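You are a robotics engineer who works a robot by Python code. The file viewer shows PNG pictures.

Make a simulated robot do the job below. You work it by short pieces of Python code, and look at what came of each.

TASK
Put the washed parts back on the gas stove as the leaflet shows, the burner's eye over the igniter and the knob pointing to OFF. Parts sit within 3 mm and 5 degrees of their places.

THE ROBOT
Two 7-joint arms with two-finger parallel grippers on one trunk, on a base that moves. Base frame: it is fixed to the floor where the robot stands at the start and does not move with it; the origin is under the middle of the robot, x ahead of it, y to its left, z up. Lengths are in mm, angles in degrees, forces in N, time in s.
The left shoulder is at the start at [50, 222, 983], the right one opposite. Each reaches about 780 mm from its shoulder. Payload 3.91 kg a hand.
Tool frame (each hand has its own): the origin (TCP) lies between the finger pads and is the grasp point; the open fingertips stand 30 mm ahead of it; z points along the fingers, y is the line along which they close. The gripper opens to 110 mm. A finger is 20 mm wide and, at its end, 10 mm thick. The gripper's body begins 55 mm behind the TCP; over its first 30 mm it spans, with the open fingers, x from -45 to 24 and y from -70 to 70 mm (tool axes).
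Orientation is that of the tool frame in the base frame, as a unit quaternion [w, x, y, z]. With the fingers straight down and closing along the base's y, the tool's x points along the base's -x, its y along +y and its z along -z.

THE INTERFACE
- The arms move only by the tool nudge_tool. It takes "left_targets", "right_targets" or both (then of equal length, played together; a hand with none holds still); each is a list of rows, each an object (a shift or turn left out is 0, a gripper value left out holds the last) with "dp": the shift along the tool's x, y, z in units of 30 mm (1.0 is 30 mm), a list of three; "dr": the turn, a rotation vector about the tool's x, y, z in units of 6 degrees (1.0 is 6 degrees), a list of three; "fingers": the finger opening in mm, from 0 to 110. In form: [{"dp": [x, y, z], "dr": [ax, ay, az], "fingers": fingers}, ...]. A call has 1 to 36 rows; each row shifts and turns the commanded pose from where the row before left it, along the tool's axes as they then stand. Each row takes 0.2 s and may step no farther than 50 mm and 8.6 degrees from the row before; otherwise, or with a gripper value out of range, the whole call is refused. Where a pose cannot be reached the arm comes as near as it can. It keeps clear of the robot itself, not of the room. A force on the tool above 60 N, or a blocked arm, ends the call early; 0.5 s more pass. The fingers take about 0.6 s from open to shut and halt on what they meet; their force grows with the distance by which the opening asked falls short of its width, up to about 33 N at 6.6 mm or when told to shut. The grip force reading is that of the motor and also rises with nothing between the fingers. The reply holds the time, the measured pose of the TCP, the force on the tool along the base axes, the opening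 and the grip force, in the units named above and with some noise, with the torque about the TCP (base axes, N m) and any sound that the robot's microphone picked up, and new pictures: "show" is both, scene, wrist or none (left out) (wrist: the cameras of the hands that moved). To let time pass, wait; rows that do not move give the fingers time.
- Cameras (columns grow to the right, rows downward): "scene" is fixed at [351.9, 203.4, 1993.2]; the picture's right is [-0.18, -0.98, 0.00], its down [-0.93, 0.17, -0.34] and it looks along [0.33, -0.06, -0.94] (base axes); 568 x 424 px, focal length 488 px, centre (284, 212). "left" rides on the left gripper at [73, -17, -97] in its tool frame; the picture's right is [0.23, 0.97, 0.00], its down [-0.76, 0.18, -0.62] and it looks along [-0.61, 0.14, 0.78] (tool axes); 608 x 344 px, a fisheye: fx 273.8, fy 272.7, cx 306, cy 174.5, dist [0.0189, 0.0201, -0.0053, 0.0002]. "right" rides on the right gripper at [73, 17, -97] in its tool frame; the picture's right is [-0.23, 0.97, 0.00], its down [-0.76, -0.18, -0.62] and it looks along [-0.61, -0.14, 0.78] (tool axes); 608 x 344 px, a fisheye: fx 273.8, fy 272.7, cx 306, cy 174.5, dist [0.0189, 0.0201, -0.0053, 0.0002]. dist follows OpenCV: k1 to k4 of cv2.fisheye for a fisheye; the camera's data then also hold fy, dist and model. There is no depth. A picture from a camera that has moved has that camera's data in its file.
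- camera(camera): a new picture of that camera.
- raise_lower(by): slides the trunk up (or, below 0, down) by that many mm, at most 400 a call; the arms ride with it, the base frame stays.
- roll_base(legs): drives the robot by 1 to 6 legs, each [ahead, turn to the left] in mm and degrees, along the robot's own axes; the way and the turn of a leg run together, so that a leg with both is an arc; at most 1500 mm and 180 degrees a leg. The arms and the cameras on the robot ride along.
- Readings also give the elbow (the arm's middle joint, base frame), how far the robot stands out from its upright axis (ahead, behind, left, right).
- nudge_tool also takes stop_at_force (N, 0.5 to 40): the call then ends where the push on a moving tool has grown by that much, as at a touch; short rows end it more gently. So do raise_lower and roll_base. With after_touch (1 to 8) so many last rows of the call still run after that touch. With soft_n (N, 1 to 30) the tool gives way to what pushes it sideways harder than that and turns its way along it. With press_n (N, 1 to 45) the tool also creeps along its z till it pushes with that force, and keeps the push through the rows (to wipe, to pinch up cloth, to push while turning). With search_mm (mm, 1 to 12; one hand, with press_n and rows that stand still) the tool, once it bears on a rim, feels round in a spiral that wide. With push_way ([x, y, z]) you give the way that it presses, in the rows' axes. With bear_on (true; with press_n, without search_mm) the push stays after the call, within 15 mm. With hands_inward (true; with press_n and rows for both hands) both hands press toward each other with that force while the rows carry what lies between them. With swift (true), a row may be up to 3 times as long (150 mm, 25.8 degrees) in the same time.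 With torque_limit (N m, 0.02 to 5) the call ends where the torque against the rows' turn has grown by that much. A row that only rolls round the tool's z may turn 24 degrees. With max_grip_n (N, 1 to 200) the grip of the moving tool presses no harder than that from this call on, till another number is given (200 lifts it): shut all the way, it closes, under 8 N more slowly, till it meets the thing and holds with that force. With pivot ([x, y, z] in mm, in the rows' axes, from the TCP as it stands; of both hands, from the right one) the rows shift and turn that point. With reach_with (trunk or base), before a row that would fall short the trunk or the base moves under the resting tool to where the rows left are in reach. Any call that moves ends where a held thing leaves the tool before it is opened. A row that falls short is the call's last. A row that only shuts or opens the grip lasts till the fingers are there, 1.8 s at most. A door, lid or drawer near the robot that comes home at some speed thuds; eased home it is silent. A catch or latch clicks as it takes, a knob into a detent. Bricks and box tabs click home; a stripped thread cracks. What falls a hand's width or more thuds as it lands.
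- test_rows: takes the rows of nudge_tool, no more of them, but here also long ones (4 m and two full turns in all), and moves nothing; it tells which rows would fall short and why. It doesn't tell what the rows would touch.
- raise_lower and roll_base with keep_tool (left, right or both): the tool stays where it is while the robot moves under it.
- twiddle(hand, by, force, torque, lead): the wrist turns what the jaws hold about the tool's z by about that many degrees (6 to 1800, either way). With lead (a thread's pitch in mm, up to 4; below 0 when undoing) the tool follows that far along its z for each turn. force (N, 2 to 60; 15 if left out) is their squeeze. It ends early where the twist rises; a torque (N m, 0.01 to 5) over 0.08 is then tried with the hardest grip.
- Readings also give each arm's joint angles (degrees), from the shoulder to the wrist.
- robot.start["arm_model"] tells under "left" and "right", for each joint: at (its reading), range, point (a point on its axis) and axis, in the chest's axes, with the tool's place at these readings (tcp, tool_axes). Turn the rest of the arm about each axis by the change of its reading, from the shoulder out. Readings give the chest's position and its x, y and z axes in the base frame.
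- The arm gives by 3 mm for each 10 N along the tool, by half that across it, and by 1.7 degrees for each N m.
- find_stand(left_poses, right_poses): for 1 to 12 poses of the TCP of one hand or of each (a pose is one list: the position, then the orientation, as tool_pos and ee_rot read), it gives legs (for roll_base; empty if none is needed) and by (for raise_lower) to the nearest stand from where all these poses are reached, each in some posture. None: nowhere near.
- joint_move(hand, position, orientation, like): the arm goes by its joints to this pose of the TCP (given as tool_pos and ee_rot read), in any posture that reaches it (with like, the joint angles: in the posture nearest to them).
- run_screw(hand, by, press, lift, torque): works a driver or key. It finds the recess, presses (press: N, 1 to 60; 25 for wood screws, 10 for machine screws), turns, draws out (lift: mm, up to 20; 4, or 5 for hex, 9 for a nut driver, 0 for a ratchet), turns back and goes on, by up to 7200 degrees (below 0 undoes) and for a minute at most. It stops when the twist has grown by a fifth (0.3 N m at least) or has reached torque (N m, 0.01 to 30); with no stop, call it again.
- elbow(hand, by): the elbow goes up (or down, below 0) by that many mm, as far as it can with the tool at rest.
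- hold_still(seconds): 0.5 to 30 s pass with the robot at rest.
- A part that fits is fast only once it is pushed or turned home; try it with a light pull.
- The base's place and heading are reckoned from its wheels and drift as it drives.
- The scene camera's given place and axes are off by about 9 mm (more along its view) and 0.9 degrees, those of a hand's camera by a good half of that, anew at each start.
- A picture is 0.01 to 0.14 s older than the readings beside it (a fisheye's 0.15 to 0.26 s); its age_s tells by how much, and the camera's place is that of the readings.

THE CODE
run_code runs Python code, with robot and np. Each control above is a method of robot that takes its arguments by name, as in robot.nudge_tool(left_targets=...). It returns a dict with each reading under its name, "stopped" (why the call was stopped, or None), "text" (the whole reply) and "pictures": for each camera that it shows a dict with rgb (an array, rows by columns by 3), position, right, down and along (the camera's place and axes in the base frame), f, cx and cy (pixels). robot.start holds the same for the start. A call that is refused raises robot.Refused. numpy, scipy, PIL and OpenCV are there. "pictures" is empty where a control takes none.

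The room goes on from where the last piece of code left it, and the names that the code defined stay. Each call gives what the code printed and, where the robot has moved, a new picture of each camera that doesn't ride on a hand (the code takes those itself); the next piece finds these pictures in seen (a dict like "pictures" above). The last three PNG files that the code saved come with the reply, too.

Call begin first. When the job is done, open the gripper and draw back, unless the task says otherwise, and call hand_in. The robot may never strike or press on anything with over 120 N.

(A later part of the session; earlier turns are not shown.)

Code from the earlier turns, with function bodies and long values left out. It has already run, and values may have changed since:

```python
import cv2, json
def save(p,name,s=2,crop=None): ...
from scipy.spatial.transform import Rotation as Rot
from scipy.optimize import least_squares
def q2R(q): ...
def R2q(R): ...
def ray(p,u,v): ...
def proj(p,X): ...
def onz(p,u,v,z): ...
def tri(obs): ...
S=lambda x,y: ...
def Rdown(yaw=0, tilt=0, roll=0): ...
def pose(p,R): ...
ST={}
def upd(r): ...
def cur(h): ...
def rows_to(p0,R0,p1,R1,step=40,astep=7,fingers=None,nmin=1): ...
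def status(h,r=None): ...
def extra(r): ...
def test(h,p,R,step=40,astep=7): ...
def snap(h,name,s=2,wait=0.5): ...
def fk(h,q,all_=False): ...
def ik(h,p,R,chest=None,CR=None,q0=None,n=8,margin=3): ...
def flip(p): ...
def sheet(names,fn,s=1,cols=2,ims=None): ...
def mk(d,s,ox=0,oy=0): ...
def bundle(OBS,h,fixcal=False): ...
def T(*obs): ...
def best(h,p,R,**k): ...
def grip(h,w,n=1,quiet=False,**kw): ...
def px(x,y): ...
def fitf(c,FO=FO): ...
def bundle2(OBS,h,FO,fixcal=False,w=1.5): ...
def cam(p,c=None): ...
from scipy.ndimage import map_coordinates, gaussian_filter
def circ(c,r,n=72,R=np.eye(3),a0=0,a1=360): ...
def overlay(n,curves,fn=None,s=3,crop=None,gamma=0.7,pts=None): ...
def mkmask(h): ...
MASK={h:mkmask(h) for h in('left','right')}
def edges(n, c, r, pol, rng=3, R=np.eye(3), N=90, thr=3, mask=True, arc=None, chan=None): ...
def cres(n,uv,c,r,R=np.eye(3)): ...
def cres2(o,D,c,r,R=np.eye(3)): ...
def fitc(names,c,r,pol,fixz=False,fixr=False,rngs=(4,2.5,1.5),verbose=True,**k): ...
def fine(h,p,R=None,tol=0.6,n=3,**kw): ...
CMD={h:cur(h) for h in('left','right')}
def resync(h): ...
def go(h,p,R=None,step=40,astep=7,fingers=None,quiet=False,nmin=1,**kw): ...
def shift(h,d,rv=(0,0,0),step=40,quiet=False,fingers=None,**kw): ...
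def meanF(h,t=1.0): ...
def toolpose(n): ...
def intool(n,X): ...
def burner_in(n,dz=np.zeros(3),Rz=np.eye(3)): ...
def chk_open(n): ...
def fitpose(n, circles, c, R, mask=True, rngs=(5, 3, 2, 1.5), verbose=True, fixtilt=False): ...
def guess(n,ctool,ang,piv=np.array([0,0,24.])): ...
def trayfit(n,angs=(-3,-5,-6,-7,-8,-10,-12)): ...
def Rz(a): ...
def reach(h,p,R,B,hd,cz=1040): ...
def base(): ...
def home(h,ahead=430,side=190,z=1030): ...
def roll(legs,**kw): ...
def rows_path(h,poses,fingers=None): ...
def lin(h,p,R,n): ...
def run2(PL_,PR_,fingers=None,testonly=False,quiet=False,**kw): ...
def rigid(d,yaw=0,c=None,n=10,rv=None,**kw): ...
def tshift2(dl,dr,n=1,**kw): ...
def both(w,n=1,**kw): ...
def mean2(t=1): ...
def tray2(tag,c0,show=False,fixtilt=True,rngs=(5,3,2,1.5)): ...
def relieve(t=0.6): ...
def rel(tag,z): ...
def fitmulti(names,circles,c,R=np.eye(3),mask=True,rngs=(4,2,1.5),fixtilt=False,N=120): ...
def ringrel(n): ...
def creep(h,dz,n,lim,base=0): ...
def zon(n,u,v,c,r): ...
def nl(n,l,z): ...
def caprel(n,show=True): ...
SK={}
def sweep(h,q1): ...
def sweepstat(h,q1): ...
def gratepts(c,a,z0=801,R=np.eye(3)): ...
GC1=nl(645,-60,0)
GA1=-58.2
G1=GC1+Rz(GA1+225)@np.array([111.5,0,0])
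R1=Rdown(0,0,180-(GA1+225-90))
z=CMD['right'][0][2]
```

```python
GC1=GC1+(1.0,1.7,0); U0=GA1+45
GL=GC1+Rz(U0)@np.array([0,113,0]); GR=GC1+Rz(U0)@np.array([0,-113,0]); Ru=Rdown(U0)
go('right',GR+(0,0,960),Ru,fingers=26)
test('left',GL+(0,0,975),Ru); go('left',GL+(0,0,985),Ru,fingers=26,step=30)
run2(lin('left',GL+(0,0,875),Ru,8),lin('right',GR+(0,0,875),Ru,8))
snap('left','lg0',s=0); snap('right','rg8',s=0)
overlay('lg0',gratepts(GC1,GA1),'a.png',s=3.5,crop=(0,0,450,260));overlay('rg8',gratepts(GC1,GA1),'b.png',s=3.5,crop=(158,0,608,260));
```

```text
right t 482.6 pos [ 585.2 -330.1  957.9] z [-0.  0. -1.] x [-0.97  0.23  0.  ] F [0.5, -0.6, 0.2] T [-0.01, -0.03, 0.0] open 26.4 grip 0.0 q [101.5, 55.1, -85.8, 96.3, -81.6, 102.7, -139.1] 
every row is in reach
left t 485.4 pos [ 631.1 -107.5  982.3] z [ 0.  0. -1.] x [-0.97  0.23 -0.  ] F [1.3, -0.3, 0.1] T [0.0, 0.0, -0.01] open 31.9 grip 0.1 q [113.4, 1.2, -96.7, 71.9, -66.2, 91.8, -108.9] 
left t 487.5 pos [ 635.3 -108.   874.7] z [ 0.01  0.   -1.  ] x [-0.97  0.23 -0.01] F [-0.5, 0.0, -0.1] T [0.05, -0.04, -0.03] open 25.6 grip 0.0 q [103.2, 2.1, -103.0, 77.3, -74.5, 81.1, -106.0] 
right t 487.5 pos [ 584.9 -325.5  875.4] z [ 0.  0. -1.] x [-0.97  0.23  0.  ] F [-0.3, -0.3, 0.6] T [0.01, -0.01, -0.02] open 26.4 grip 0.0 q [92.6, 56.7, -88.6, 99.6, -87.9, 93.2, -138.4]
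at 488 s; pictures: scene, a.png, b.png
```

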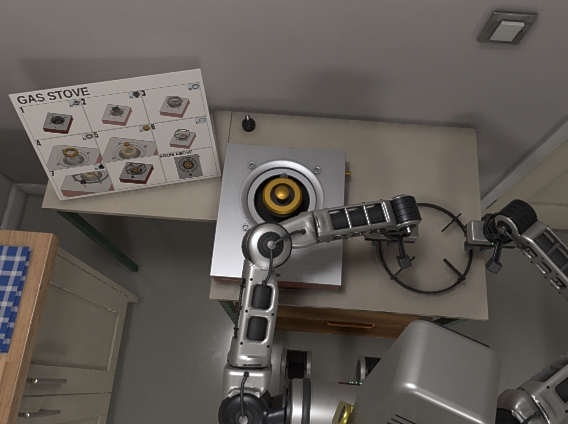

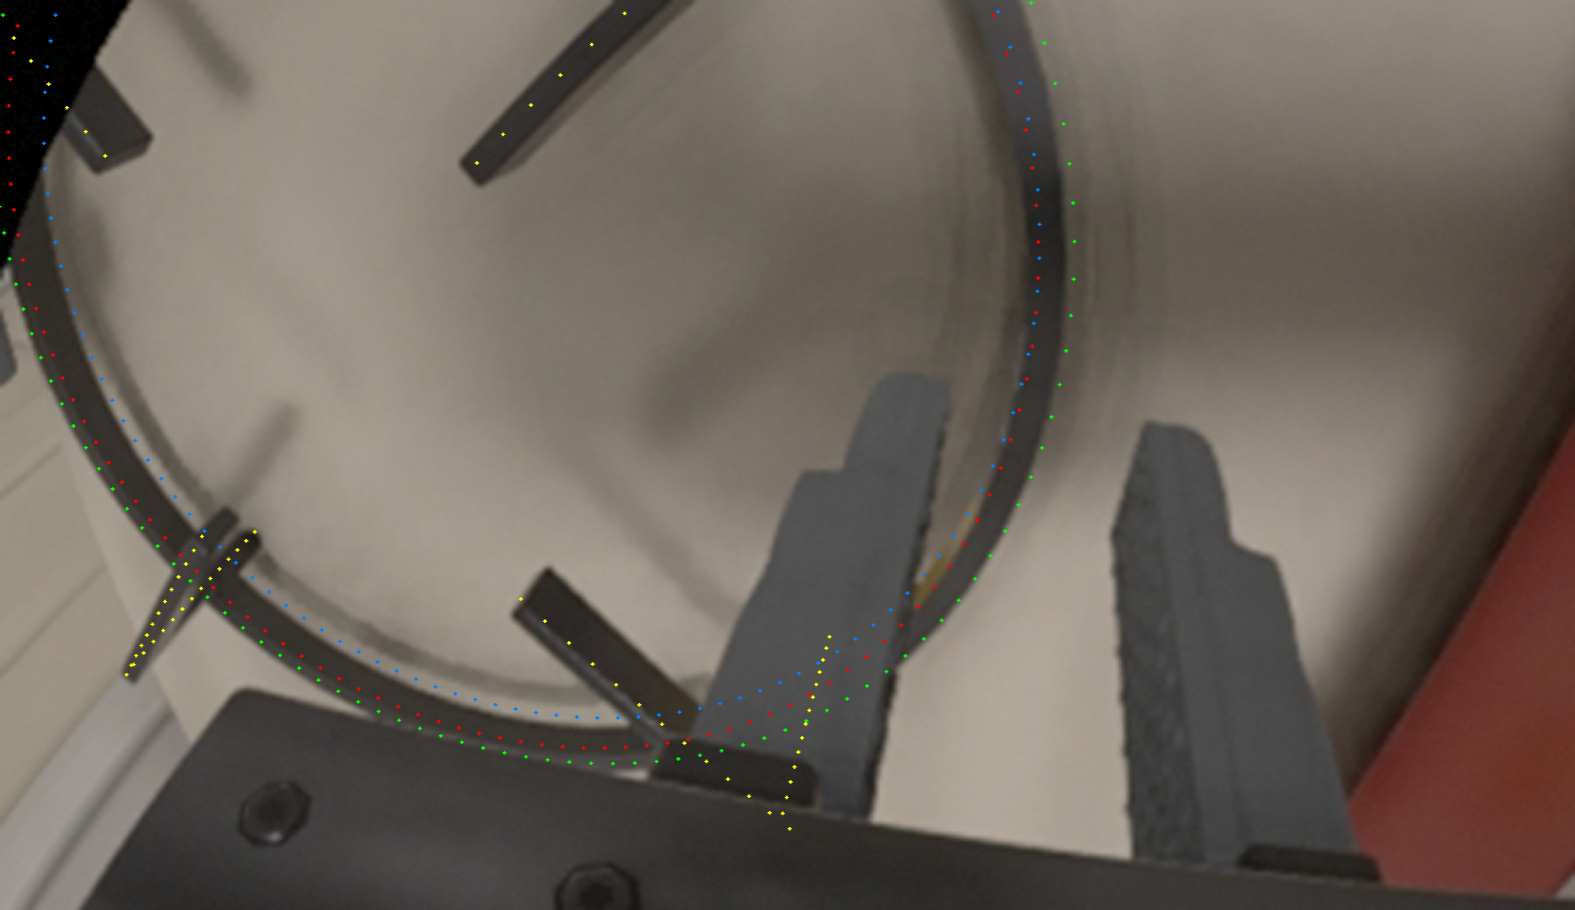

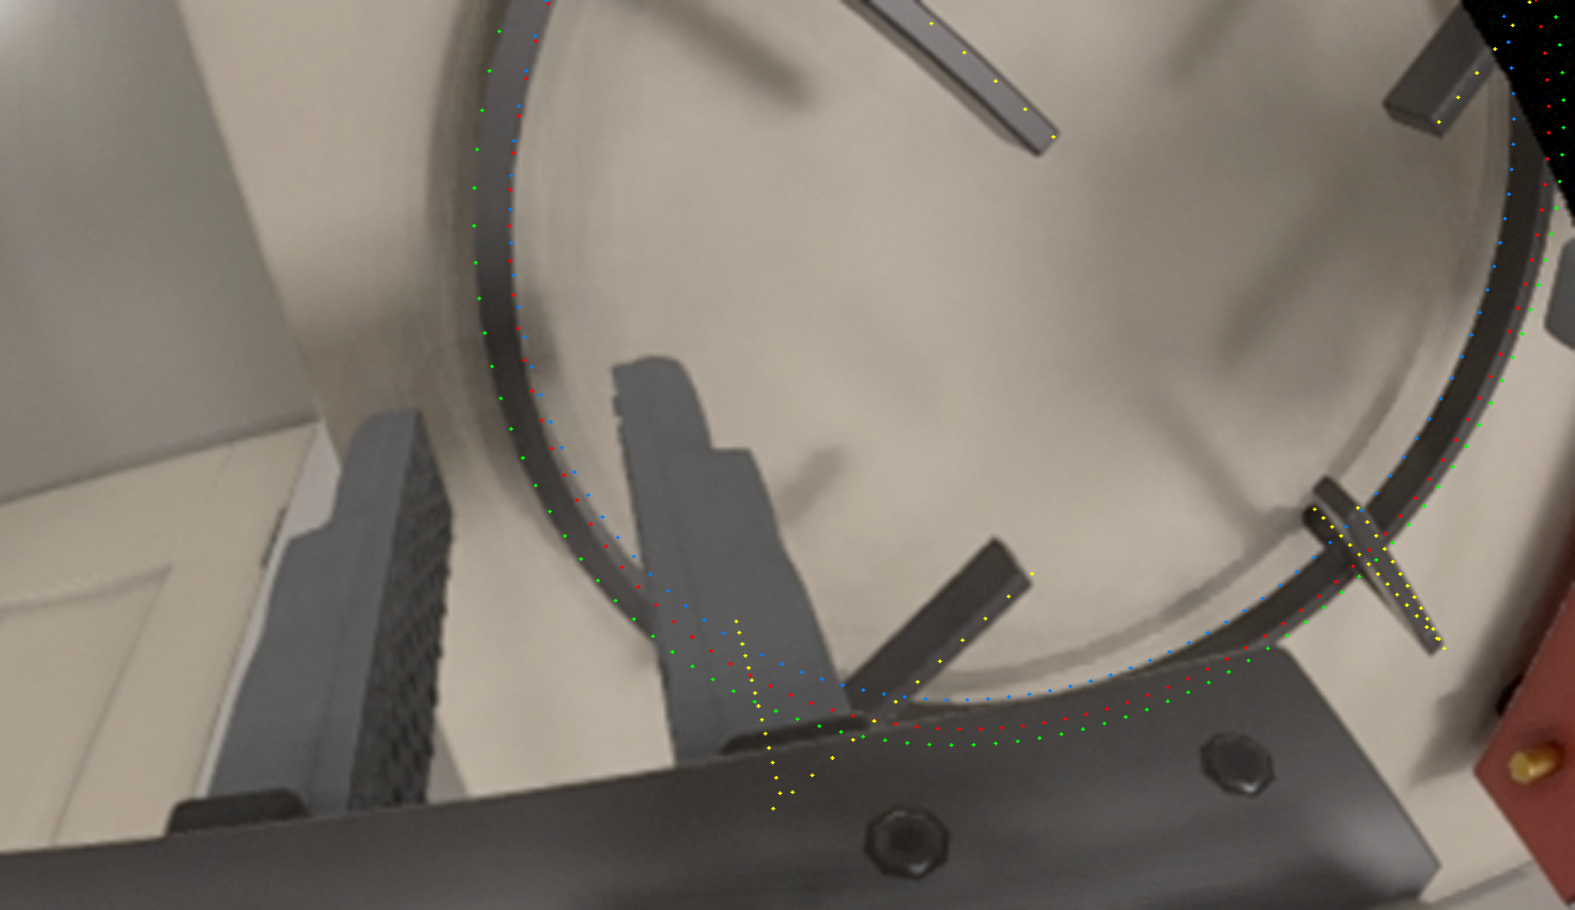

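```python
DIM=np.array([110.5,115.3,13.5,23.5,49.3,115.3,54.,43.,2.0,106.,112.9,3.0])
# ri,ro,zb,zt,tip,outer,top,under,half thickness,post inner,foot circle,foot r
def gmodel(D):
    ri,ro,zb,zt,tip,out,top,und,ht,pi_,fc,fr=D
    segs=[];polys=[]
    th=np.radians(np.arange(0,361,3))
    for r_,z in((ri,zb),(ri,zt),(ro,zb),(ro,zt)):
        P=np.c_[r_*np.cos(th),r_*np.sin(th),z+0*th]; segs+= [(P[i],P[i+1]) for i in range(len(P)-1)]
    for i in range(len(th)-1):
        polys.append(np.array([[r_*np.cos(t),r_*np.sin(t),z] for r_ in(ri,ro) for z in(zb,zt) for t in th[i:i+2]]))
    for k_ in range(4):
        Q=Rz(90*k_)
        xs=np.linspace(tip,out,14); zs=np.linspace(zt,top,7)
        for i in range(13):
            polys.append(np.array([[x,y,z] for x in xs[i:i+2] for y in(-ht,ht) for z in(und,top)])@Q.T)
            for y in(-ht,ht):
                for z in(und,top): segs.append((Q@[xs[i],y,z],Q@[xs[i+1],y,z]))
        for i in range(6):
            polys.append(np.array([[x,y,z] for x in(pi_,out) for y in(-ht,ht) for z in zs[i:i+2]])@Q.T)
            for y in(-ht,ht):
                for x in(pi_,out): segs.append((Q@[x,y,zs[i]],Q@[x,y,zs[i+1]]))
        for y in(-ht,ht): segs.append((Q@[tip,y,und],Q@[tip,y,top]))
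        for z in(und,top): segs.append((Q@[tip,-ht,z],Q@[tip,ht,z]))
        segs.append((Q@[out,-ht,top],Q@[out,ht,top]))
        a=np.radians(np.arange(0,361,45)); C=np.c_[fc+fr*np.cos(a),fr*np.sin(a),0*a]
        polys.append(np.r_[C,C+(0,0,zb)]@Q.T)
        for i in range(8):
            segs.append((Q@C[i],Q@C[i+1])); segs.append((Q@(C[i]+(0,0,1)),Q@(C[i]+(0,0,7))))
    return np.array(segs),polys
def gpose(x): return x[:3],Rot.from_rotvec(np.radians([x[4],x[5],0])).as_matrix()@Rz(x[3])
def gsil(p,x,D):
    c,R=gpose(x); m=np.zeros((344*4,608*4),np.uint8)
    for P in gmodel(D)[1]:
        u=(proj(p,c+P@R.T)+.5)*4-.5
        if np.abs(u).max()<5000: cv2.fillConvexPoly(m,cv2.convexHull(np.round(u*8).astype(np.int32)),1,shift=3)
    return m
def gmask(h,w=26):
    m=MASK[h].copy()
    if w<60:
        m[:]=1
        body=[(160,600),(215,478),(385,474),(700,430),(915,388),(1055,355),(1216,480),(1216,688),(0,688)] if h=='right' else [(0,520),(130,385),(275,415),(600,478),(840,503),(1000,500),(1216,640),(1216,688),(0,688)]
        fing=[(520,220),(715,190),(830,430),(400,490)] if h=='right' else [(495,200),(700,230),(800,510),(360,450)]
        for P in(body,fing): cv2.fillPoly(m,[(np.array(P)/2).astype(np.int32)],0)
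    yy,xx=np.mgrid[:344,:608]; m[np.hypot(xx-306,yy-174.5)>304]=0; m[:3]=0;m[:,:3]=0;m[:,-3:]=0
    return m
def gfit(views,x,D,free=(0,1,2,3),freeD=(),rngs=(4,2.5,1.5),verbose=True):
    x=np.array(x,float);D=D.copy(); free=list(free);freeD=list(freeD)
    for rng in rngs:
        S_,_=gmodel(D); c,R=gpose(x); E=[]
        for n,m in views:
            p=cam(n); sil=gsil(p,x,D); g=gaussian_filter(p['rgb'].astype(float).mean(2)**.7,0.6)
            a=proj(p,c+S_[:,0]@R.T);b=proj(p,c+S_[:,1]@R.T);mid=(a+b)/2;t=b-a;ln=np.linalg.norm(t,axis=1);nn=np.c_[t[:,1],-t[:,0]]/np.maximum(ln,1e-6)[:,None]
            ins=lambda u:map_coordinates(sil,[(u[:,1]+.5)*4-.5,(u[:,0]+.5)*4-.5],order=0)
            i1=ins(mid+nn*.6);i2=ins(mid-nn*.6); nn=nn*np.where(i1>0,-1,1)[:,None]
            ok=(i1!=i2)&(ln>1)&(map_coordinates(m,[mid[:,1],mid[:,0]],order=0)>0)&(ins(mid+nn*2.5)==0)
            s=np.arange(-rng,rng+.01,.1);idx=[];Q=[];N=[]
            for i in np.where(ok)[0]:
                q=mid[i]+s[:,None]*nn[i]; f=lambda d:map_coordinates(g,[(q+d*nn[i])[:,1],(q+d*nn[i])[:,0]],order=1,mode='nearest')
                d=(f(.6)-f(-.6))/1.2;k_=np.argmax(d)
                if d[k_]>1.2 and 0<k_<len(s)-1: idx.append(i);Q.append(q[k_]);N.append(nn[i])
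            E.append((p,np.array(idx),np.array(Q),np.array(N)))
        def un(y):
            x2=x.copy();x2[free]=y[:len(free)];D2=D.copy();D2[freeD]=y[len(free):];return x2,D2
        def f(y):
            x2,D2=un(y);S2=gmodel(D2)[0] if freeD else S_; M=S2.mean(1);c,R=gpose(x2)
            return np.r_[np.concatenate([np.sum((proj(p,c+M[i]@R.T)-Q)*N,1) for p,i,Q,N in E]),(D2-D)*.3]
        r=least_squares(f,np.r_[x[free],D[freeD]],loss='soft_l1',f_scale=.4); x,D=un(r.x)
    if verbose: print([v[0] for v in views],'x',x,'n',[len(e[1]) for e in E],'med',np.median(np.abs(r.fun)).round(2), D if freeD else '')
    return x,D
def gshow(n,x,D,fn,s=3,crop=None,curves=()):
    p=cam(n); im=overlay(n,curves,s=4); cs,_=cv2.findContours(gsil(p,x,D),cv2.RETR_LIST,cv2.CHAIN_APPROX_NONE); cv2.drawContours(im,cs,-1,(0,255,0),1)
    if crop: im=im[crop[1]*4:crop[3]*4,crop[0]*4:crop[2]*4]
    save(im,fn,s/4)
x0=np.r_[GC1[:2],801,GA1,0,0]
xg,DIM=gfit([('rg6',gmask('right',110)),('rg7',gmask('right',110)),('rg8',gmask('right')),('lg0',gmask('left'))],x0,DIM,free=(0,1,3),freeD=range(12),rngs=(4,3,2,1.5))
for n,h in(('lg0','left'),('rg8','right')):
    x,_=gfit([(n,gmask(h))],xg,DIM); c,R=gpose(x)
    a=U0+(90 if h=='left' else -90); print(h,'band in tool',intool(n,c+Rz(a)@np.array([DIM[:2].mean(),0,DIM[2]])),'centre',intool(n,c)); gshow(n,x,DIM,n+'.png',2.5)
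```

```text
['rg6', 'rg7', 'rg8', 'lg0'] x [ 611.26 -218.75  801.    -58.33    0.      0.  ] n [209, 254, 111, 102] med 0.33 [110.01 116.32  14.48  23.2   50.19 116.51  53.55  43.17   2.23 108.61 114.11   3.35]
['lg0'] x [ 612.12 -219.77  800.5   -58.17    0.      0.  ] n [118] med 0.3 
left band in tool [-2.16 -1.61 60.08] centre [  -2.27 -114.81   74.3 ]
['rg8'] x [ 611.83 -218.38  799.63  -58.35    0.      0.  ] n [113] med 0.22 
right band in tool [-1.4  -2.51 62.14] centre [ -0.95 110.64  76.76]
at 488 s; pictures: lg0.png, rg8.png
```

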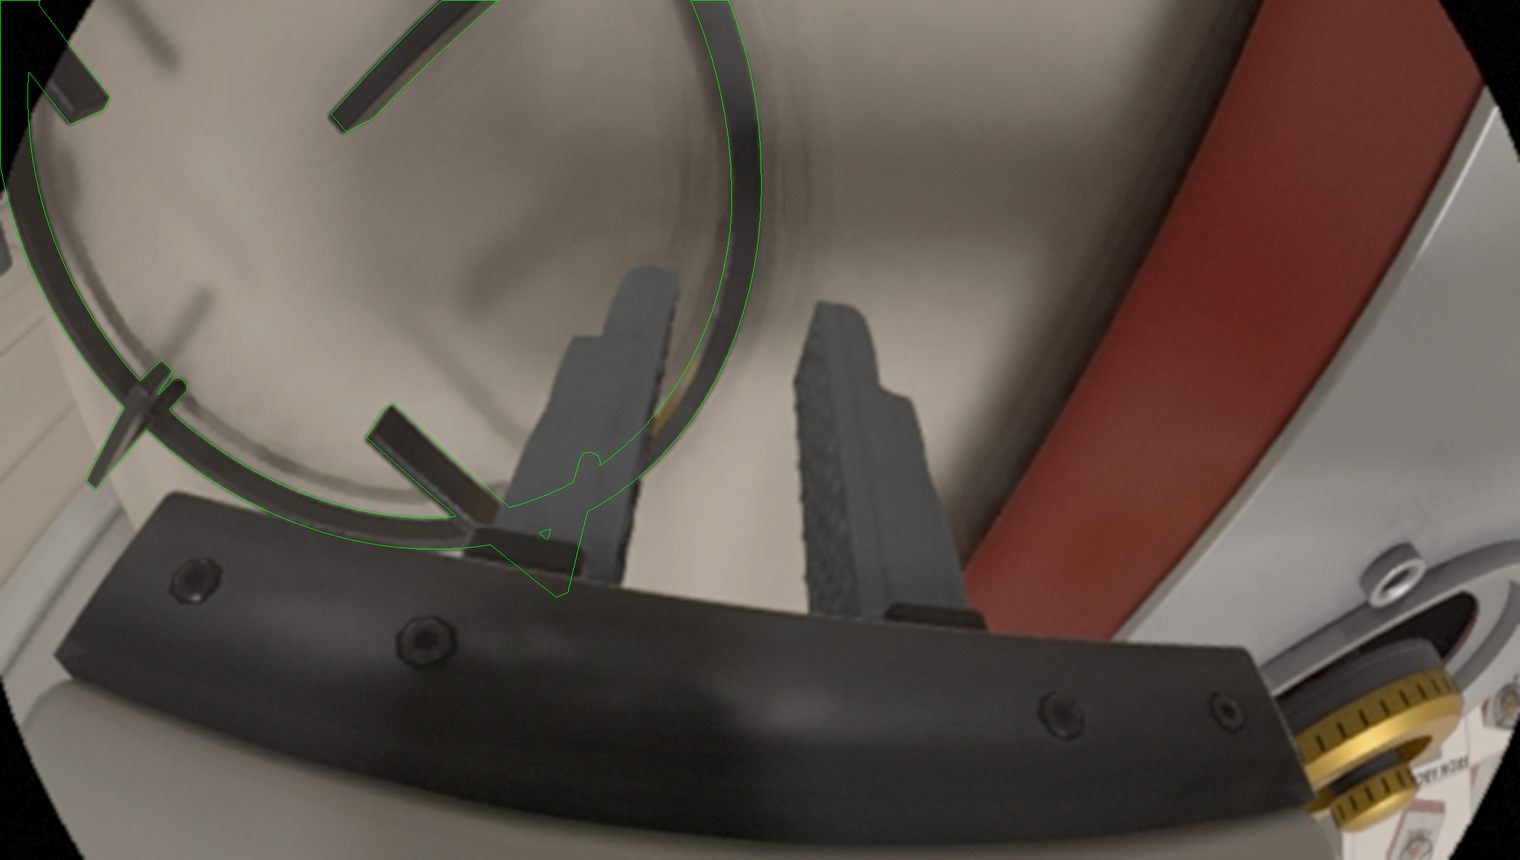

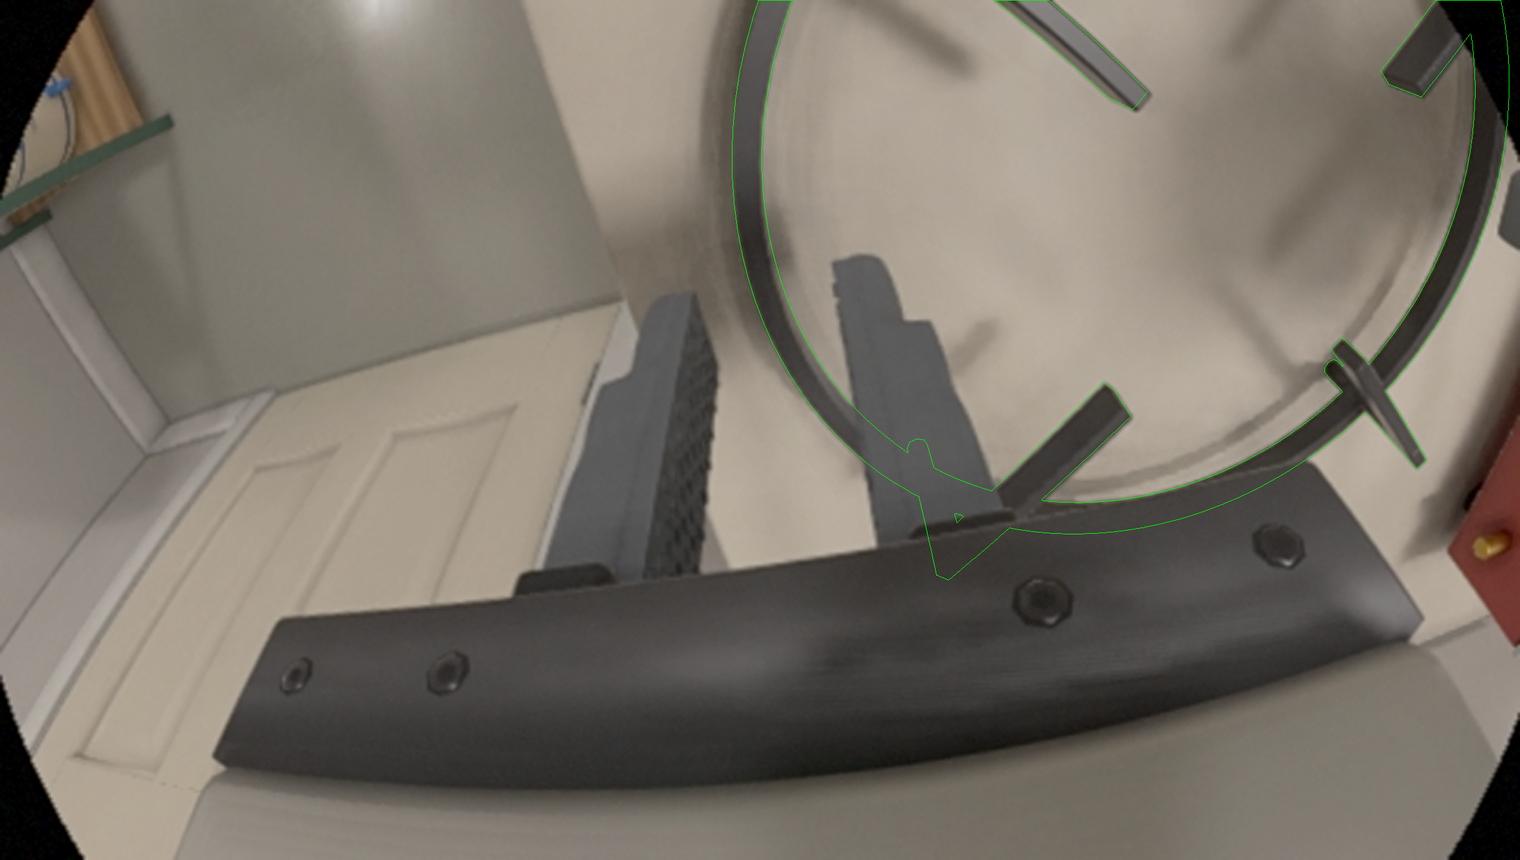

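```python
tshift2((-2.1,-0.8,12),(-1.2,-2.8,13.5),2,quiet=True)
tshift2((0,0,18.5),(0,0,18.5),6,stop_at_force=3)
def g2(tag,x,free=(0,1,2,3),show=False,curves=()):
    out={}
    for h in('left','right'):
        n=tag+h[0]; snap(h,n,s=0,wait=0.5 if h=='left' else 0); y,_=gfit([(n,gmask(h))],x,DIM,free=free); out[h]=y
        print('   centre in tool',intool(n,y[:3]))
        if show: gshow(n,y,DIM,n+'.png',2.5,curves=curves)
    return out
g2('gg0',xg)
both(11); both(0,2,max_grip_n=30); mean2()
rigid((0,0,15),n=5,quiet=True); relieve(); mean2()
o_=g2('gg1',xg+[0,0,15,0,0,0],free=range(6))
```

```text
left t 490.8 pos [ 638.7 -107.8  843.6] z [ 0.01  0.   -1.  ] x [-0.97  0.23 -0.01] F [-0.2, -0.5, 0.2] T [-0.02, -0.02, 0.04] open 25.6 grip 0.0 q [99.8, 1.3, -105.1, 76.4, -77.0, 78.2, -106.0] 
right t 490.8 pos [ 585.9 -330.   843.6] z [-0.  0. -1.] x [-0.97  0.23  0.  ] F [0.5, -0.1, -0.1] T [0.01, 0.03, -0.02] open 26.4 grip 0.1 q [89.4, 57.1, -91.1, 99.7, -90.4, 88.5, -138.8] 
['gg0l'] x [ 612.19 -218.72  800.39  -58.16    0.      0.  ] n [77] med 0.24 
   centre in tool [   0.45 -113.95   44.54]
['gg0r'] x [ 612.07 -218.92  800.36  -58.47    0.      0.  ] n [71] med 0.22 
   centre in tool [ -0.87 113.28  44.43]
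left t 492.1 pos [ 638.6 -107.8  843.8] z [ 0.01  0.   -1.  ] x [-0.97  0.23 -0.01] F [-0.1, -1.1, -0.1] T [-0.04, -0.01, -0.02] open 10.6 grip 0.1 q [99.8, 1.3, -105.1, 76.5, -77.0, 78.2, -106.1] 
right t 492.1 pos [ 585.9 -330.1  843.5] z [-0.  0. -1.] x [-0.97  0.22  0.  ] F [-0.5, 0.5, 0.3] T [0.05, 0.0, 0.04] open 11.0 grip 0.1 q [89.3, 57.1, -91.1, 99.7, -90.5, 88.4, -139.3] 
left t 492.9 pos [ 638.4 -107.6  843.8] z [ 0.01  0.   -1.  ] x [-0.97  0.23 -0.01] F [-1.3, 1.2, 0.2] T [0.04, 0.0, -0.05] open 5.7 grip 32.8 q [99.8, 1.4, -105.1, 76.5, -77.0, 78.2, -106.1] 
right t 492.9 pos [ 586.  -330.3  843.5] z [-0.  0. -1.] x [-0.97  0.24  0.  ] F [0.5, -1.9, 0.7] T [0.01, 0.02, -0.26] open 6.0 grip 33.5 q [89.4, 57.0, -91.1, 99.6, -90.6, 88.5, -138.4] 
FL [-0.74, 1.7, 0.23] [0.02, -0.01, -0.06] FR [0.37, -2.63, -0.09] [-0.01, 0.06, -0.22] open 5.7 6.0
FL [-0.23, 2.35, -2.24] [0.01, 0.0, -0.06] FR [0.42, -2.25, -1.94] [-0.05, 0.0, -0.25] open 5.7 6.0
FL [-0.3, 2.71, -1.86] [0.0, 0.0, -0.09] FR [0.55, -2.58, -2.07] [-0.06, 0.0, -0.24] open 5.7 6.0
['gg1l'] x [ 613.18 -219.25  815.25  -57.87    0.36   -0.  ] n [79] med 0.15 
   centre in tool [  -0.37 -114.06   43.91]
['gg1r'] x [ 611.74 -218.78  814.49  -58.08   -0.29    0.04] n [72] med 0.29 
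   centre in tool [ -0.22 113.59  44.22]
at 498 s; pictures: scene
```

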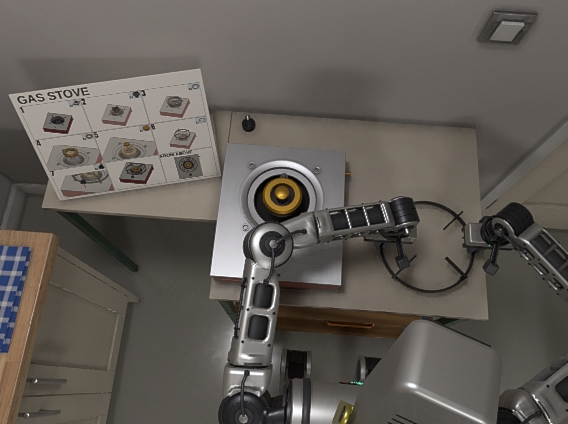

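```python
tr=fitc(['lx0'],onz(cam('lx0'),651/2,300/2,878),68.7,1,thr=8,fixr=True,rngs=(8,4,2,1.5))
for k_,uv in dict(sFR=(517,143),sFL=(850,217),sBR=(486,405),sBL=(740,444)).items():
    X=onz(cam('lx0'),uv[0]/2-.25,uv[1]/2-.25,890.3); SK[k_]=X; print(k_,X)
S0=np.mean(list(SK.values()),0); print(S0, np.degrees(np.arctan2(*(SK['sBL']+SK['sBR']-SK['sFL']-SK['sFR'])[[1,0]])))
rigid((0,0,125),n=14,quiet=True); relieve()
d=(S0-xg[:3])*(1,1,0); print(d)
rigid(d,n=30,testonly=True)
```

```text
circle [773.93 116.33 877.27] r 68.7 n [74] med 0.11
sFR [675.9   57.25 890.3 ]
sFL [713.3  212.03 890.3 ]
sBR [830.42  18.66 890.3 ]
sBL [871.92 174.69 890.3 ]
[772.89 115.66 890.3 ] -13.631714876198632
FL [-1.84, -1.89, -1.38] [-0.06, 0.02, -0.08] FR [2.21, 2.03, -2.28] [-0.01, 0.01, -0.23] open 5.7 6.0
[161.62 334.4    0.  ]
every row is in reach
at 502 s; pictures: scene
```

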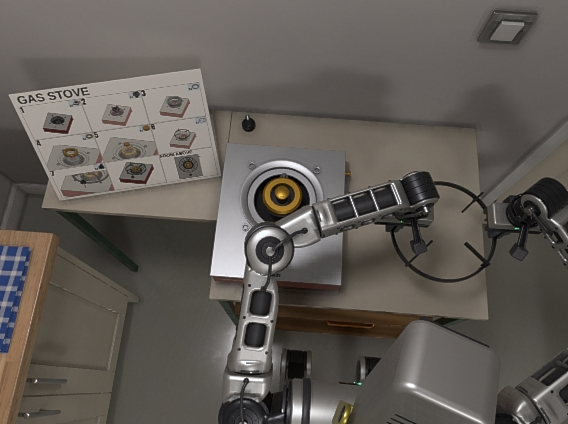

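```python
S0=np.array([773.8,115.5,890.3]); d=(S0-np.array([612.2,-218.9,0]))*(1,1,0)
for i in range(3):
    r=rigid(d/3,yaw=-0.4/3,n=11,quiet=(i<2))
    if r['stopped']: break
    relieve()
rigid((0,0,-37),n=8,quiet=True); relieve()
z=(ST['left_tool_pos'][2]+ST['right_tool_pos'][2])/2-44; print(z)
socks=lambda c,a:[circ(c+Rz(a+90*i)@np.array([113.5,0,0]),rr,20) for i in range(4) for rr in(9,)]
o_=g2('gg2',np.r_[S0[:2],z,-58.6,0,0],show=True,curves=[np.vstack(socks(S0,-58.6)),circ(S0*(1,1,0)+(0,0,911.5),29.4),circ(S0*(1,1,0)+(0,0,877),68.7)])
```

```text
FL [-0.96, 1.94, -1.9] [-0.03, -0.05, 0.02] FR [0.44, -1.96, -1.89] [-0.01, -0.03, -0.24] open 5.7 6.0
FL [-0.29, 0.0, -2.43] [-0.07, -0.15, 0.12] FR [0.14, 0.31, -1.43] [0.08, 0.12, -0.13] open 5.7 6.0
left t 511.9 pos [800.9 225.8 983.3] z [ 0.    0.01 -1.  ] x [-0.97  0.24 -0.  ] F [0.0, 4.4, -2.2] T [0.03, -0.13, 0.04] open 5.7 grip 32.7 q [112.3, 45.2, -101.3, 72.3, -76.9, 99.4, -152.2] 
right t 511.9 pos [747.5   4.4 982.4] z [-0.   -0.01 -1.  ] x [-0.97  0.24 -0.  ] F [0.0, -3.7, -2.0] T [0.02, 0.08, -0.2] open 6.0 grip 32.8 q [104.6, -20.1, -86.6, 24.1, -83.1, 101.9, -135.8] 
FL [0.07, 3.88, -2.11] [0.02, -0.13, 0.02] FR [-0.04, -4.02, -1.89] [0.02, 0.1, -0.21] open 5.7 6.0
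FL [-1.04, 0.5, -2.31] [-0.02, 0.02, 0.01] FR [0.43, -0.96, -1.81] [0.01, 0.0, -0.27] open 5.7 6.0
902.7
['gg2l'] x [775.67 115.02 902.84 -57.79   0.     0.  ] n [75] med 0.28 
   centre in tool [  -0.47 -114.19   44.84]
['gg2r'] x [774.23 115.57 904.08 -58.1    0.     0.  ] n [71] med 0.27 
   centre in tool [ -0.13 113.68  43.42]
at 516 s; pictures: scene, gg2l.png, gg2r.png
```

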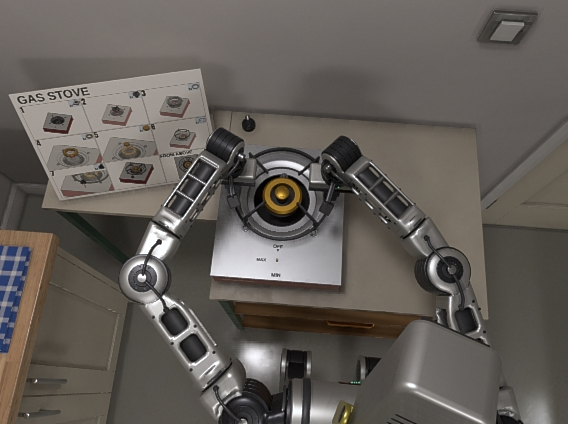

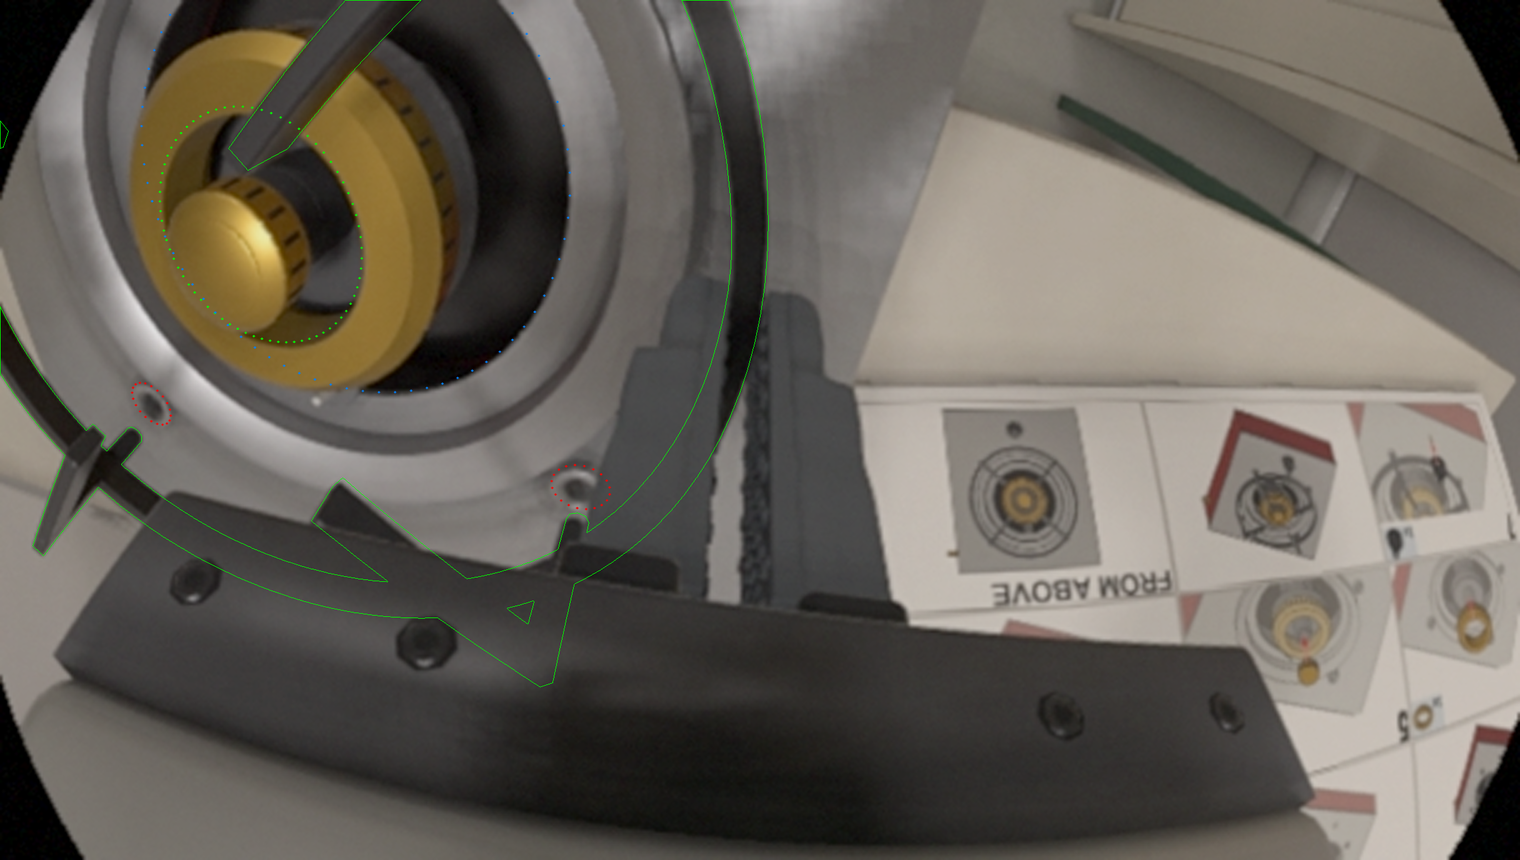

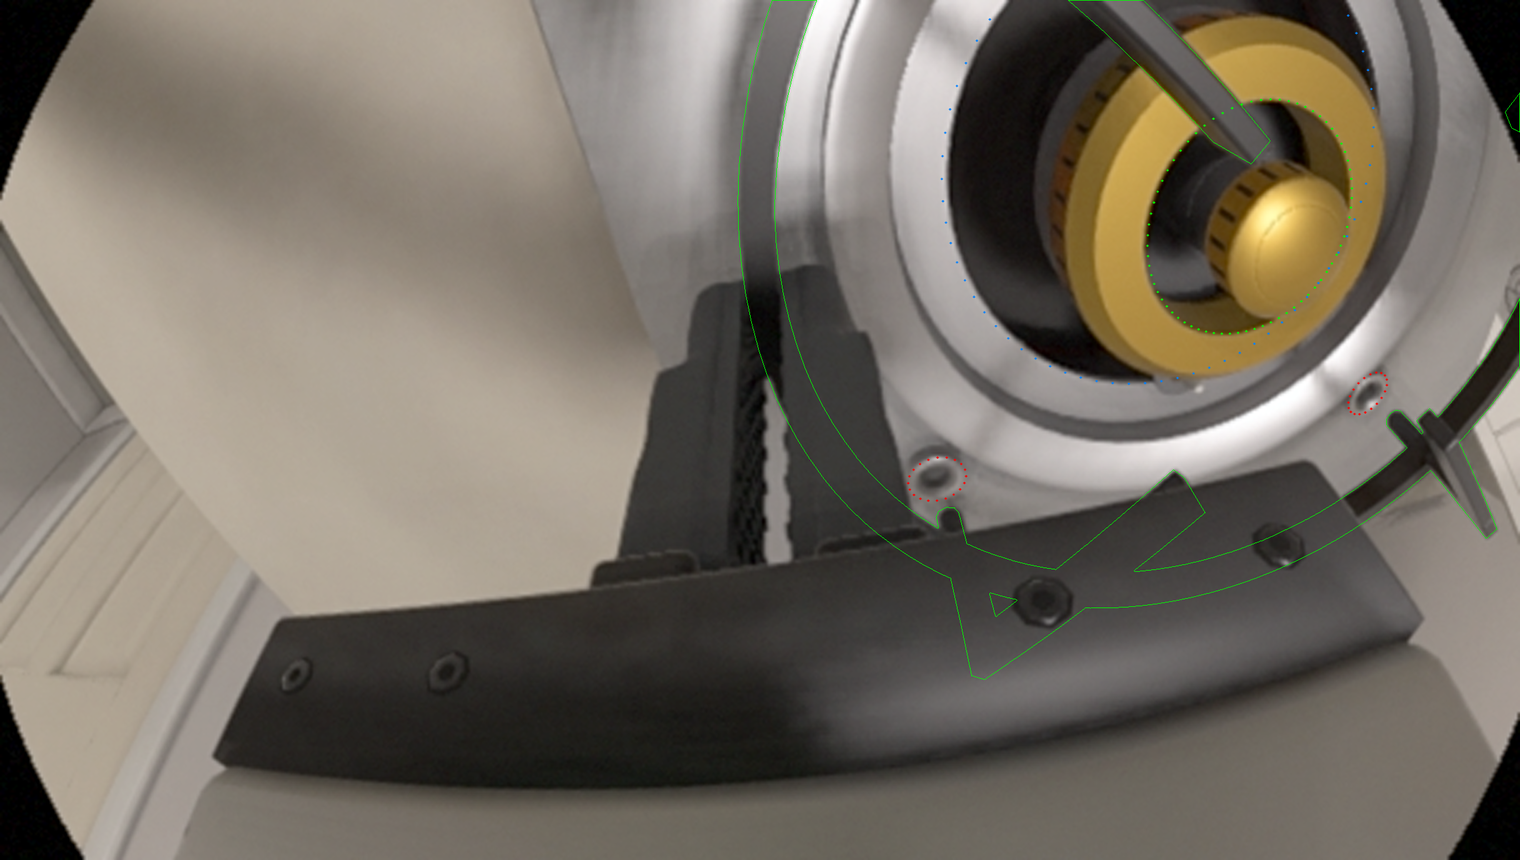

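```python
def feet(x): c,R=gpose(x); return [c+R@Rz(90*i)@np.array([113.6,0,0]) for i in range(4)]
def footsock(tag,o_,uv):
    res=[]
    for i,k_ in((0,'BR'),(1,'BL')):
        s,e=T((tag+'l',*uv[k_][0],2.5,0,0),(tag+'r',*uv[k_][1],2.5,0,0))
        f,e2=tri([(cam(tag+h[0]),*proj(cam(tag+h[0]),feet(o_[h])[i])) for h in('left','right')])
        print(k_,'socket',s,e,'foot',f,np.round(e2,1),'diff',s-f); res.append((s,f))
    return res
res=footsock('gg2',o_,dict(BR=((152,405),(933,478)),BL=((576,487),(1368,393))))
for h in('left','right'):
    n='gg2'+h[0]; tr,_=fitc([n],S0*(1,1,0)+(0,0,877),68.7,1,thr=8,fixr=True,fixz=True,mask=gmask(h),rngs=(3,2,1.5),verbose=False); print(h,'tray-grate',tr-o_[h][:3])
a=[np.degrees(np.arctan2(*(res[1][j]-res[0][j])[[1,0]]))-90 for j in(0,1)]; print(a)
```

```text
BR socket [833.94  17.41 888.86] [0.5 0.5] foot [836.11  18.9  902.66] [0.2 0.2] diff [ -2.16  -1.49 -13.8 ]
BL socket [869.36 173.85 891.49] [0.1 0.1] foot [871.   175.9  903.74] [0.1 0.1] diff [ -1.63  -2.04 -12.25]
left tray-grate [ -0.67   0.23 -25.84]
right tray-grate [ -0.36   1.38 -27.08]
[np.float64(-12.756888382257046), np.float64(-12.529596500372861)]
at 516 s; pictures: none, as the robot has not moved
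```

```python
rigid((-1.2,-1.0,-9.5),yaw=-0.2,n=4,quiet=True); relieve()
def zoomfeet(tag,o_):
    ims=[]
    for h in('left','right'):
        n=tag+h[0]
        for i in(0,1):
            f=feet(o_[h])[i]; u=np.round(proj(cam(n),f*(1,1,0)+(0,0,891))).astype(int)
            ims.append(overlay(n,[circ(f*(1,1,0)+(0,0,890.5),9,24),circ(f*(1,1,0)+(0,0,890.5),3.3,12)],s=10,crop=(u[0]-22,u[1]-22,u[0]+23,u[1]+23)))
    sheet(None,tag+'.png',1,4,ims)
o_=g2('gg3',np.r_[S0[:2],893.7,-58.2,0,0]); zoomfeet('gg3',o_)
```

```text
FL [-0.43, 1.82, -2.28] [0.01, -0.02, 0.07] FR [0.14, -1.74, -1.56] [0.04, -0.01, -0.3] open 5.7 6.0
['gg3l'] x [774.14 113.74 893.93 -57.89   0.     0.  ] n [78] med 0.26 
   centre in tool [  -0.94 -114.24   45.5 ]
['gg3r'] x [773.27 114.37 893.92 -58.22   0.     0.  ] n [63] med 0.18 
   centre in tool [ -0.31 113.47  43.45]
at 519 s; pictures: scene, gg3.png
```

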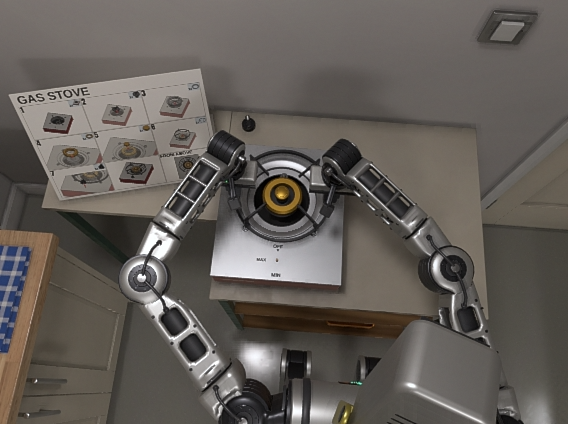

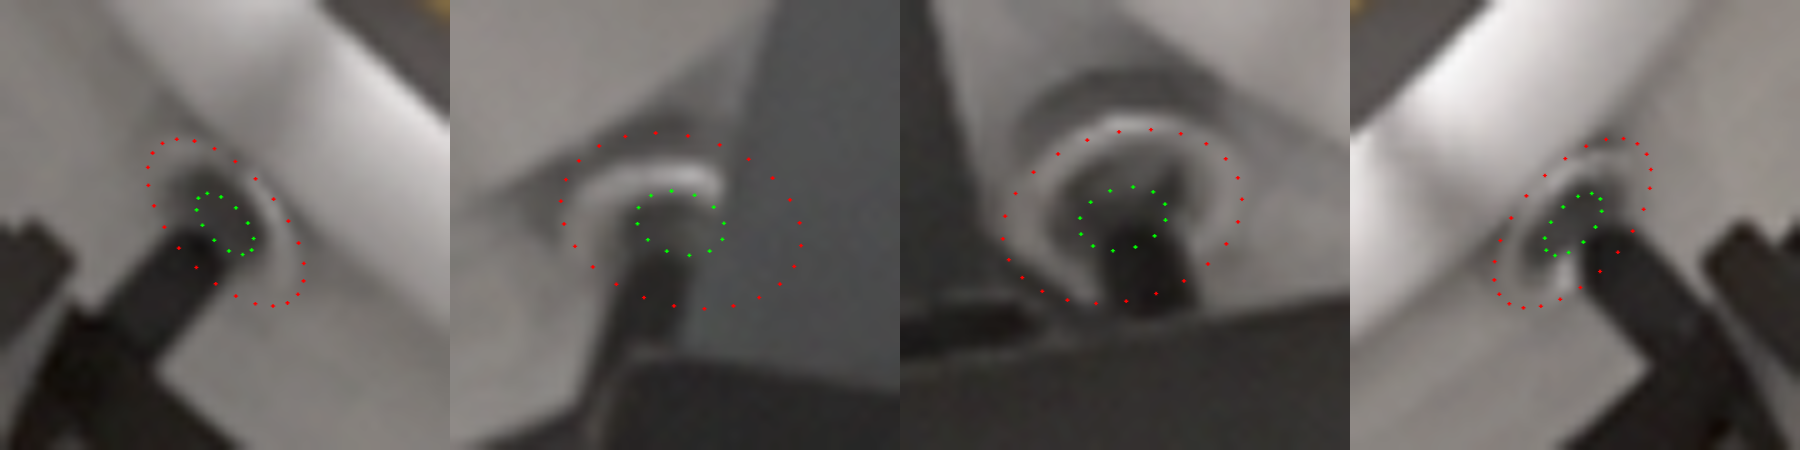

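```python
rigid((0,0,-1.5),yaw=-0.5,n=2,quiet=True)
for i in range(9):
    rigid((0,0,-1.2),n=1,quiet=True); a,b=mean2(0.6); print('  z',ST['left_tool_pos'][2],ST['right_tool_pos'][2],'sum',a+b)
    if (a+b)[2]>0.5: break
z=(ST['left_tool_pos'][2]+ST['right_tool_pos'][2])/2-44
o_=g2('gg4',np.r_[S0[:2],z,-58.5,0,0]); zoomfeet('gg4',o_)
```

```text
FL [-2.67, -2.54, -2.13] [-0.07, 0.01, -0.07] FR [3.0, 2.44, -2.44] [0.06, -0.02, -0.35] open 5.7 6.0
  z 935.2 933.4 sum [ 0.33 -0.1  -4.57]
FL [-1.94, -2.87, -2.33] [-0.02, 0.06, -0.02] FR [2.21, 2.19, -1.45] [0.11, -0.09, -0.36] open 5.7 6.0
  z 933.5 931.8 sum [ 0.27 -0.68 -3.78]
FL [-2.78, -2.09, -2.48] [-0.03, 0.02, -0.04] FR [3.0, 2.85, -1.18] [0.08, -0.03, -0.39] open 5.7 6.0
  z 933.3 931.6 sum [ 0.22  0.76 -3.66]
FL [-0.77, -2.78, -1.47] [0.01, 0.13, 0.01] FR [3.04, 4.62, -0.12] [0.12, -0.05, -0.34] open 5.7 6.0
  z 932.8 931.3 sum [ 2.27  1.84 -1.59]
FL [0.0, -1.02, -1.02] [0.03, 0.18, -0.01] FR [3.15, 4.04, 1.43] [0.1, 0.12, -0.34] open 5.7 6.0
  z 932.6 931.0 sum [3.15 3.02 0.41]
FL [2.89, -1.23, 0.83] [0.02, 0.0, -0.03] FR [3.29, 4.12, 1.88] [0.1, 0.02, -0.37] open 5.9 6.0
  z 931.0 929.9 sum [6.18 2.89 2.71]
['gg4l'] x [773.35 115.09 886.04 -58.61   0.     0.  ] n [72] med 0.23 
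   centre in tool [  -0.23 -114.23   46.16]
['gg4r'] x [773.46 115.53 885.75 -59.14   0.     0.  ] n [60] med 0.2 
   centre in tool [ -0.83 113.49  44.9 ]
at 527 s; pictures: scene, gg4.png
```

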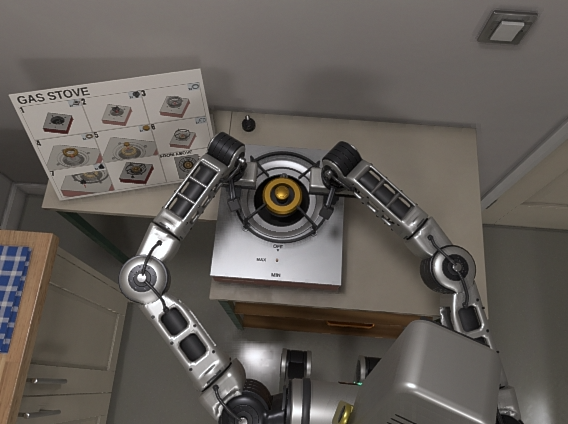

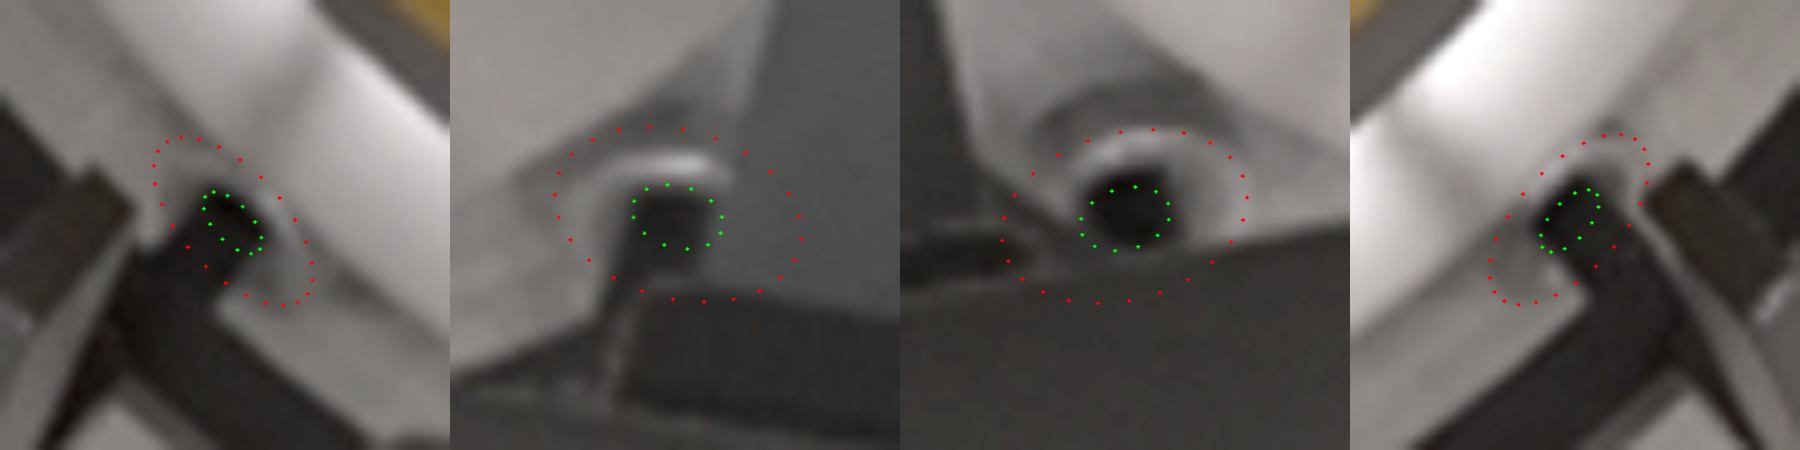

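```python
rigid((0.9,0.4,0.3),n=1,quiet=True); a,b=mean2(0.6)
for i in range(4):
    if (a+b)[2]>1.5: break
    rigid((0,0,-0.8),n=1,quiet=True); a,b=mean2(0.6); print('  z',ST['left_tool_pos'][2],ST['right_tool_pos'][2],'sum',a+b)
relieve()
both(11); mean2(0.5); both(16)
rigid((0,0,60),n=8)
o_=g2('gg5',np.r_[S0[:2],885,-58.5,0,0],free=range(6),show=True)
```

```text
FL [-0.02, -2.86, 1.67] [0.01, 0.0, 0.01] FR [0.85, 4.39, 2.26] [0.09, -0.03, -0.39] open 5.9 6.0
FL [0.12, -2.68, 1.39] [0.0, -0.02, 0.0] FR [0.96, 4.36, 2.09] [0.1, -0.02, -0.36] open 5.9 6.0
left t 530.2 pos [802.4 225.2 930.4] z [ 0. -0. -1.] x [-0.97  0.25 -0.  ] F [-0.6, 0.0, -0.3] T [-0.01, 0.01, 0.01] open 10.9 grip 0.1 q [106.7, 47.3, -101.9, 75.9, -79.3, 93.1, -151.9] 
right t 530.2 pos [745.8   3.9 928.4] z [ 0.01 -0.   -1.  ] x [-0.97  0.25 -0.01] F [0.3, 0.8, -0.4] T [0.01, -0.01, -0.01] open 11.1 grip 0.0 q [98.7, -14.3, -88.6, 37.0, -84.6, 96.0, -128.7] 
FL [-0.37, 0.09, -0.14] [0.0, 0.01, -0.02] FR [-0.27, -0.03, -0.07] [0.05, 0.02, -0.02] open 10.9 11.1
left t 531.3 pos [802.2 225.1 930.3] z [ 0. -0. -1.] x [-0.97  0.25 -0.  ] F [1.5, 0.8, -0.8] T [-0.02, 0.01, -0.01] open 16.0 grip 0.1 q [106.7, 47.3, -101.9, 75.8, -79.3, 93.1, -151.9] 
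right t 531.3 pos [745.7   4.1 928.3] z [ 0.01 -0.   -1.  ] x [-0.97  0.25 -0.01] F [-1.0, -0.7, 0.1] T [-0.01, -0.01, 0.03] open 16.1 grip 0.1 q [98.7, -14.4, -88.6, 37.0, -84.6, 96.0, -128.8] 
left t 533.5 pos [802.5 226.2 989.1] z [ 0. -0. -1.] x [-0.97  0.25 -0.  ] F [0.3, -0.1, -0.3] T [0.01, -0.03, 0.03] open 16.0 grip 0.0 q [111.6, 45.0, -99.3, 71.1, -77.6, 100.5, -153.7] 
right t 533.5 pos [746.1   4.4 987.5] z [-0.  0. -1.] x [-0.97  0.25  0.  ] F [-0.1, 0.2, -0.2] T [0.02, 0.01, -0.01] open 16.1 grip 0.1 q [104.9, -18.6, -86.2, 26.7, -82.6, 102.1, -133.9] 
['gg5l'] x [775.04 115.24 885.61 -58.77   0.42  -0.02] n [155] med 0.18 
   centre in tool [  -0.29 -114.79  103.81]
['gg5r'] x [773.74 114.99 886.1  -59.03  -0.18   0.4 ] n [157] med 0.18 
   centre in tool [ -1.54 114.17 102.19]
at 534 s; pictures: scene, gg5l.png, gg5r.png
```

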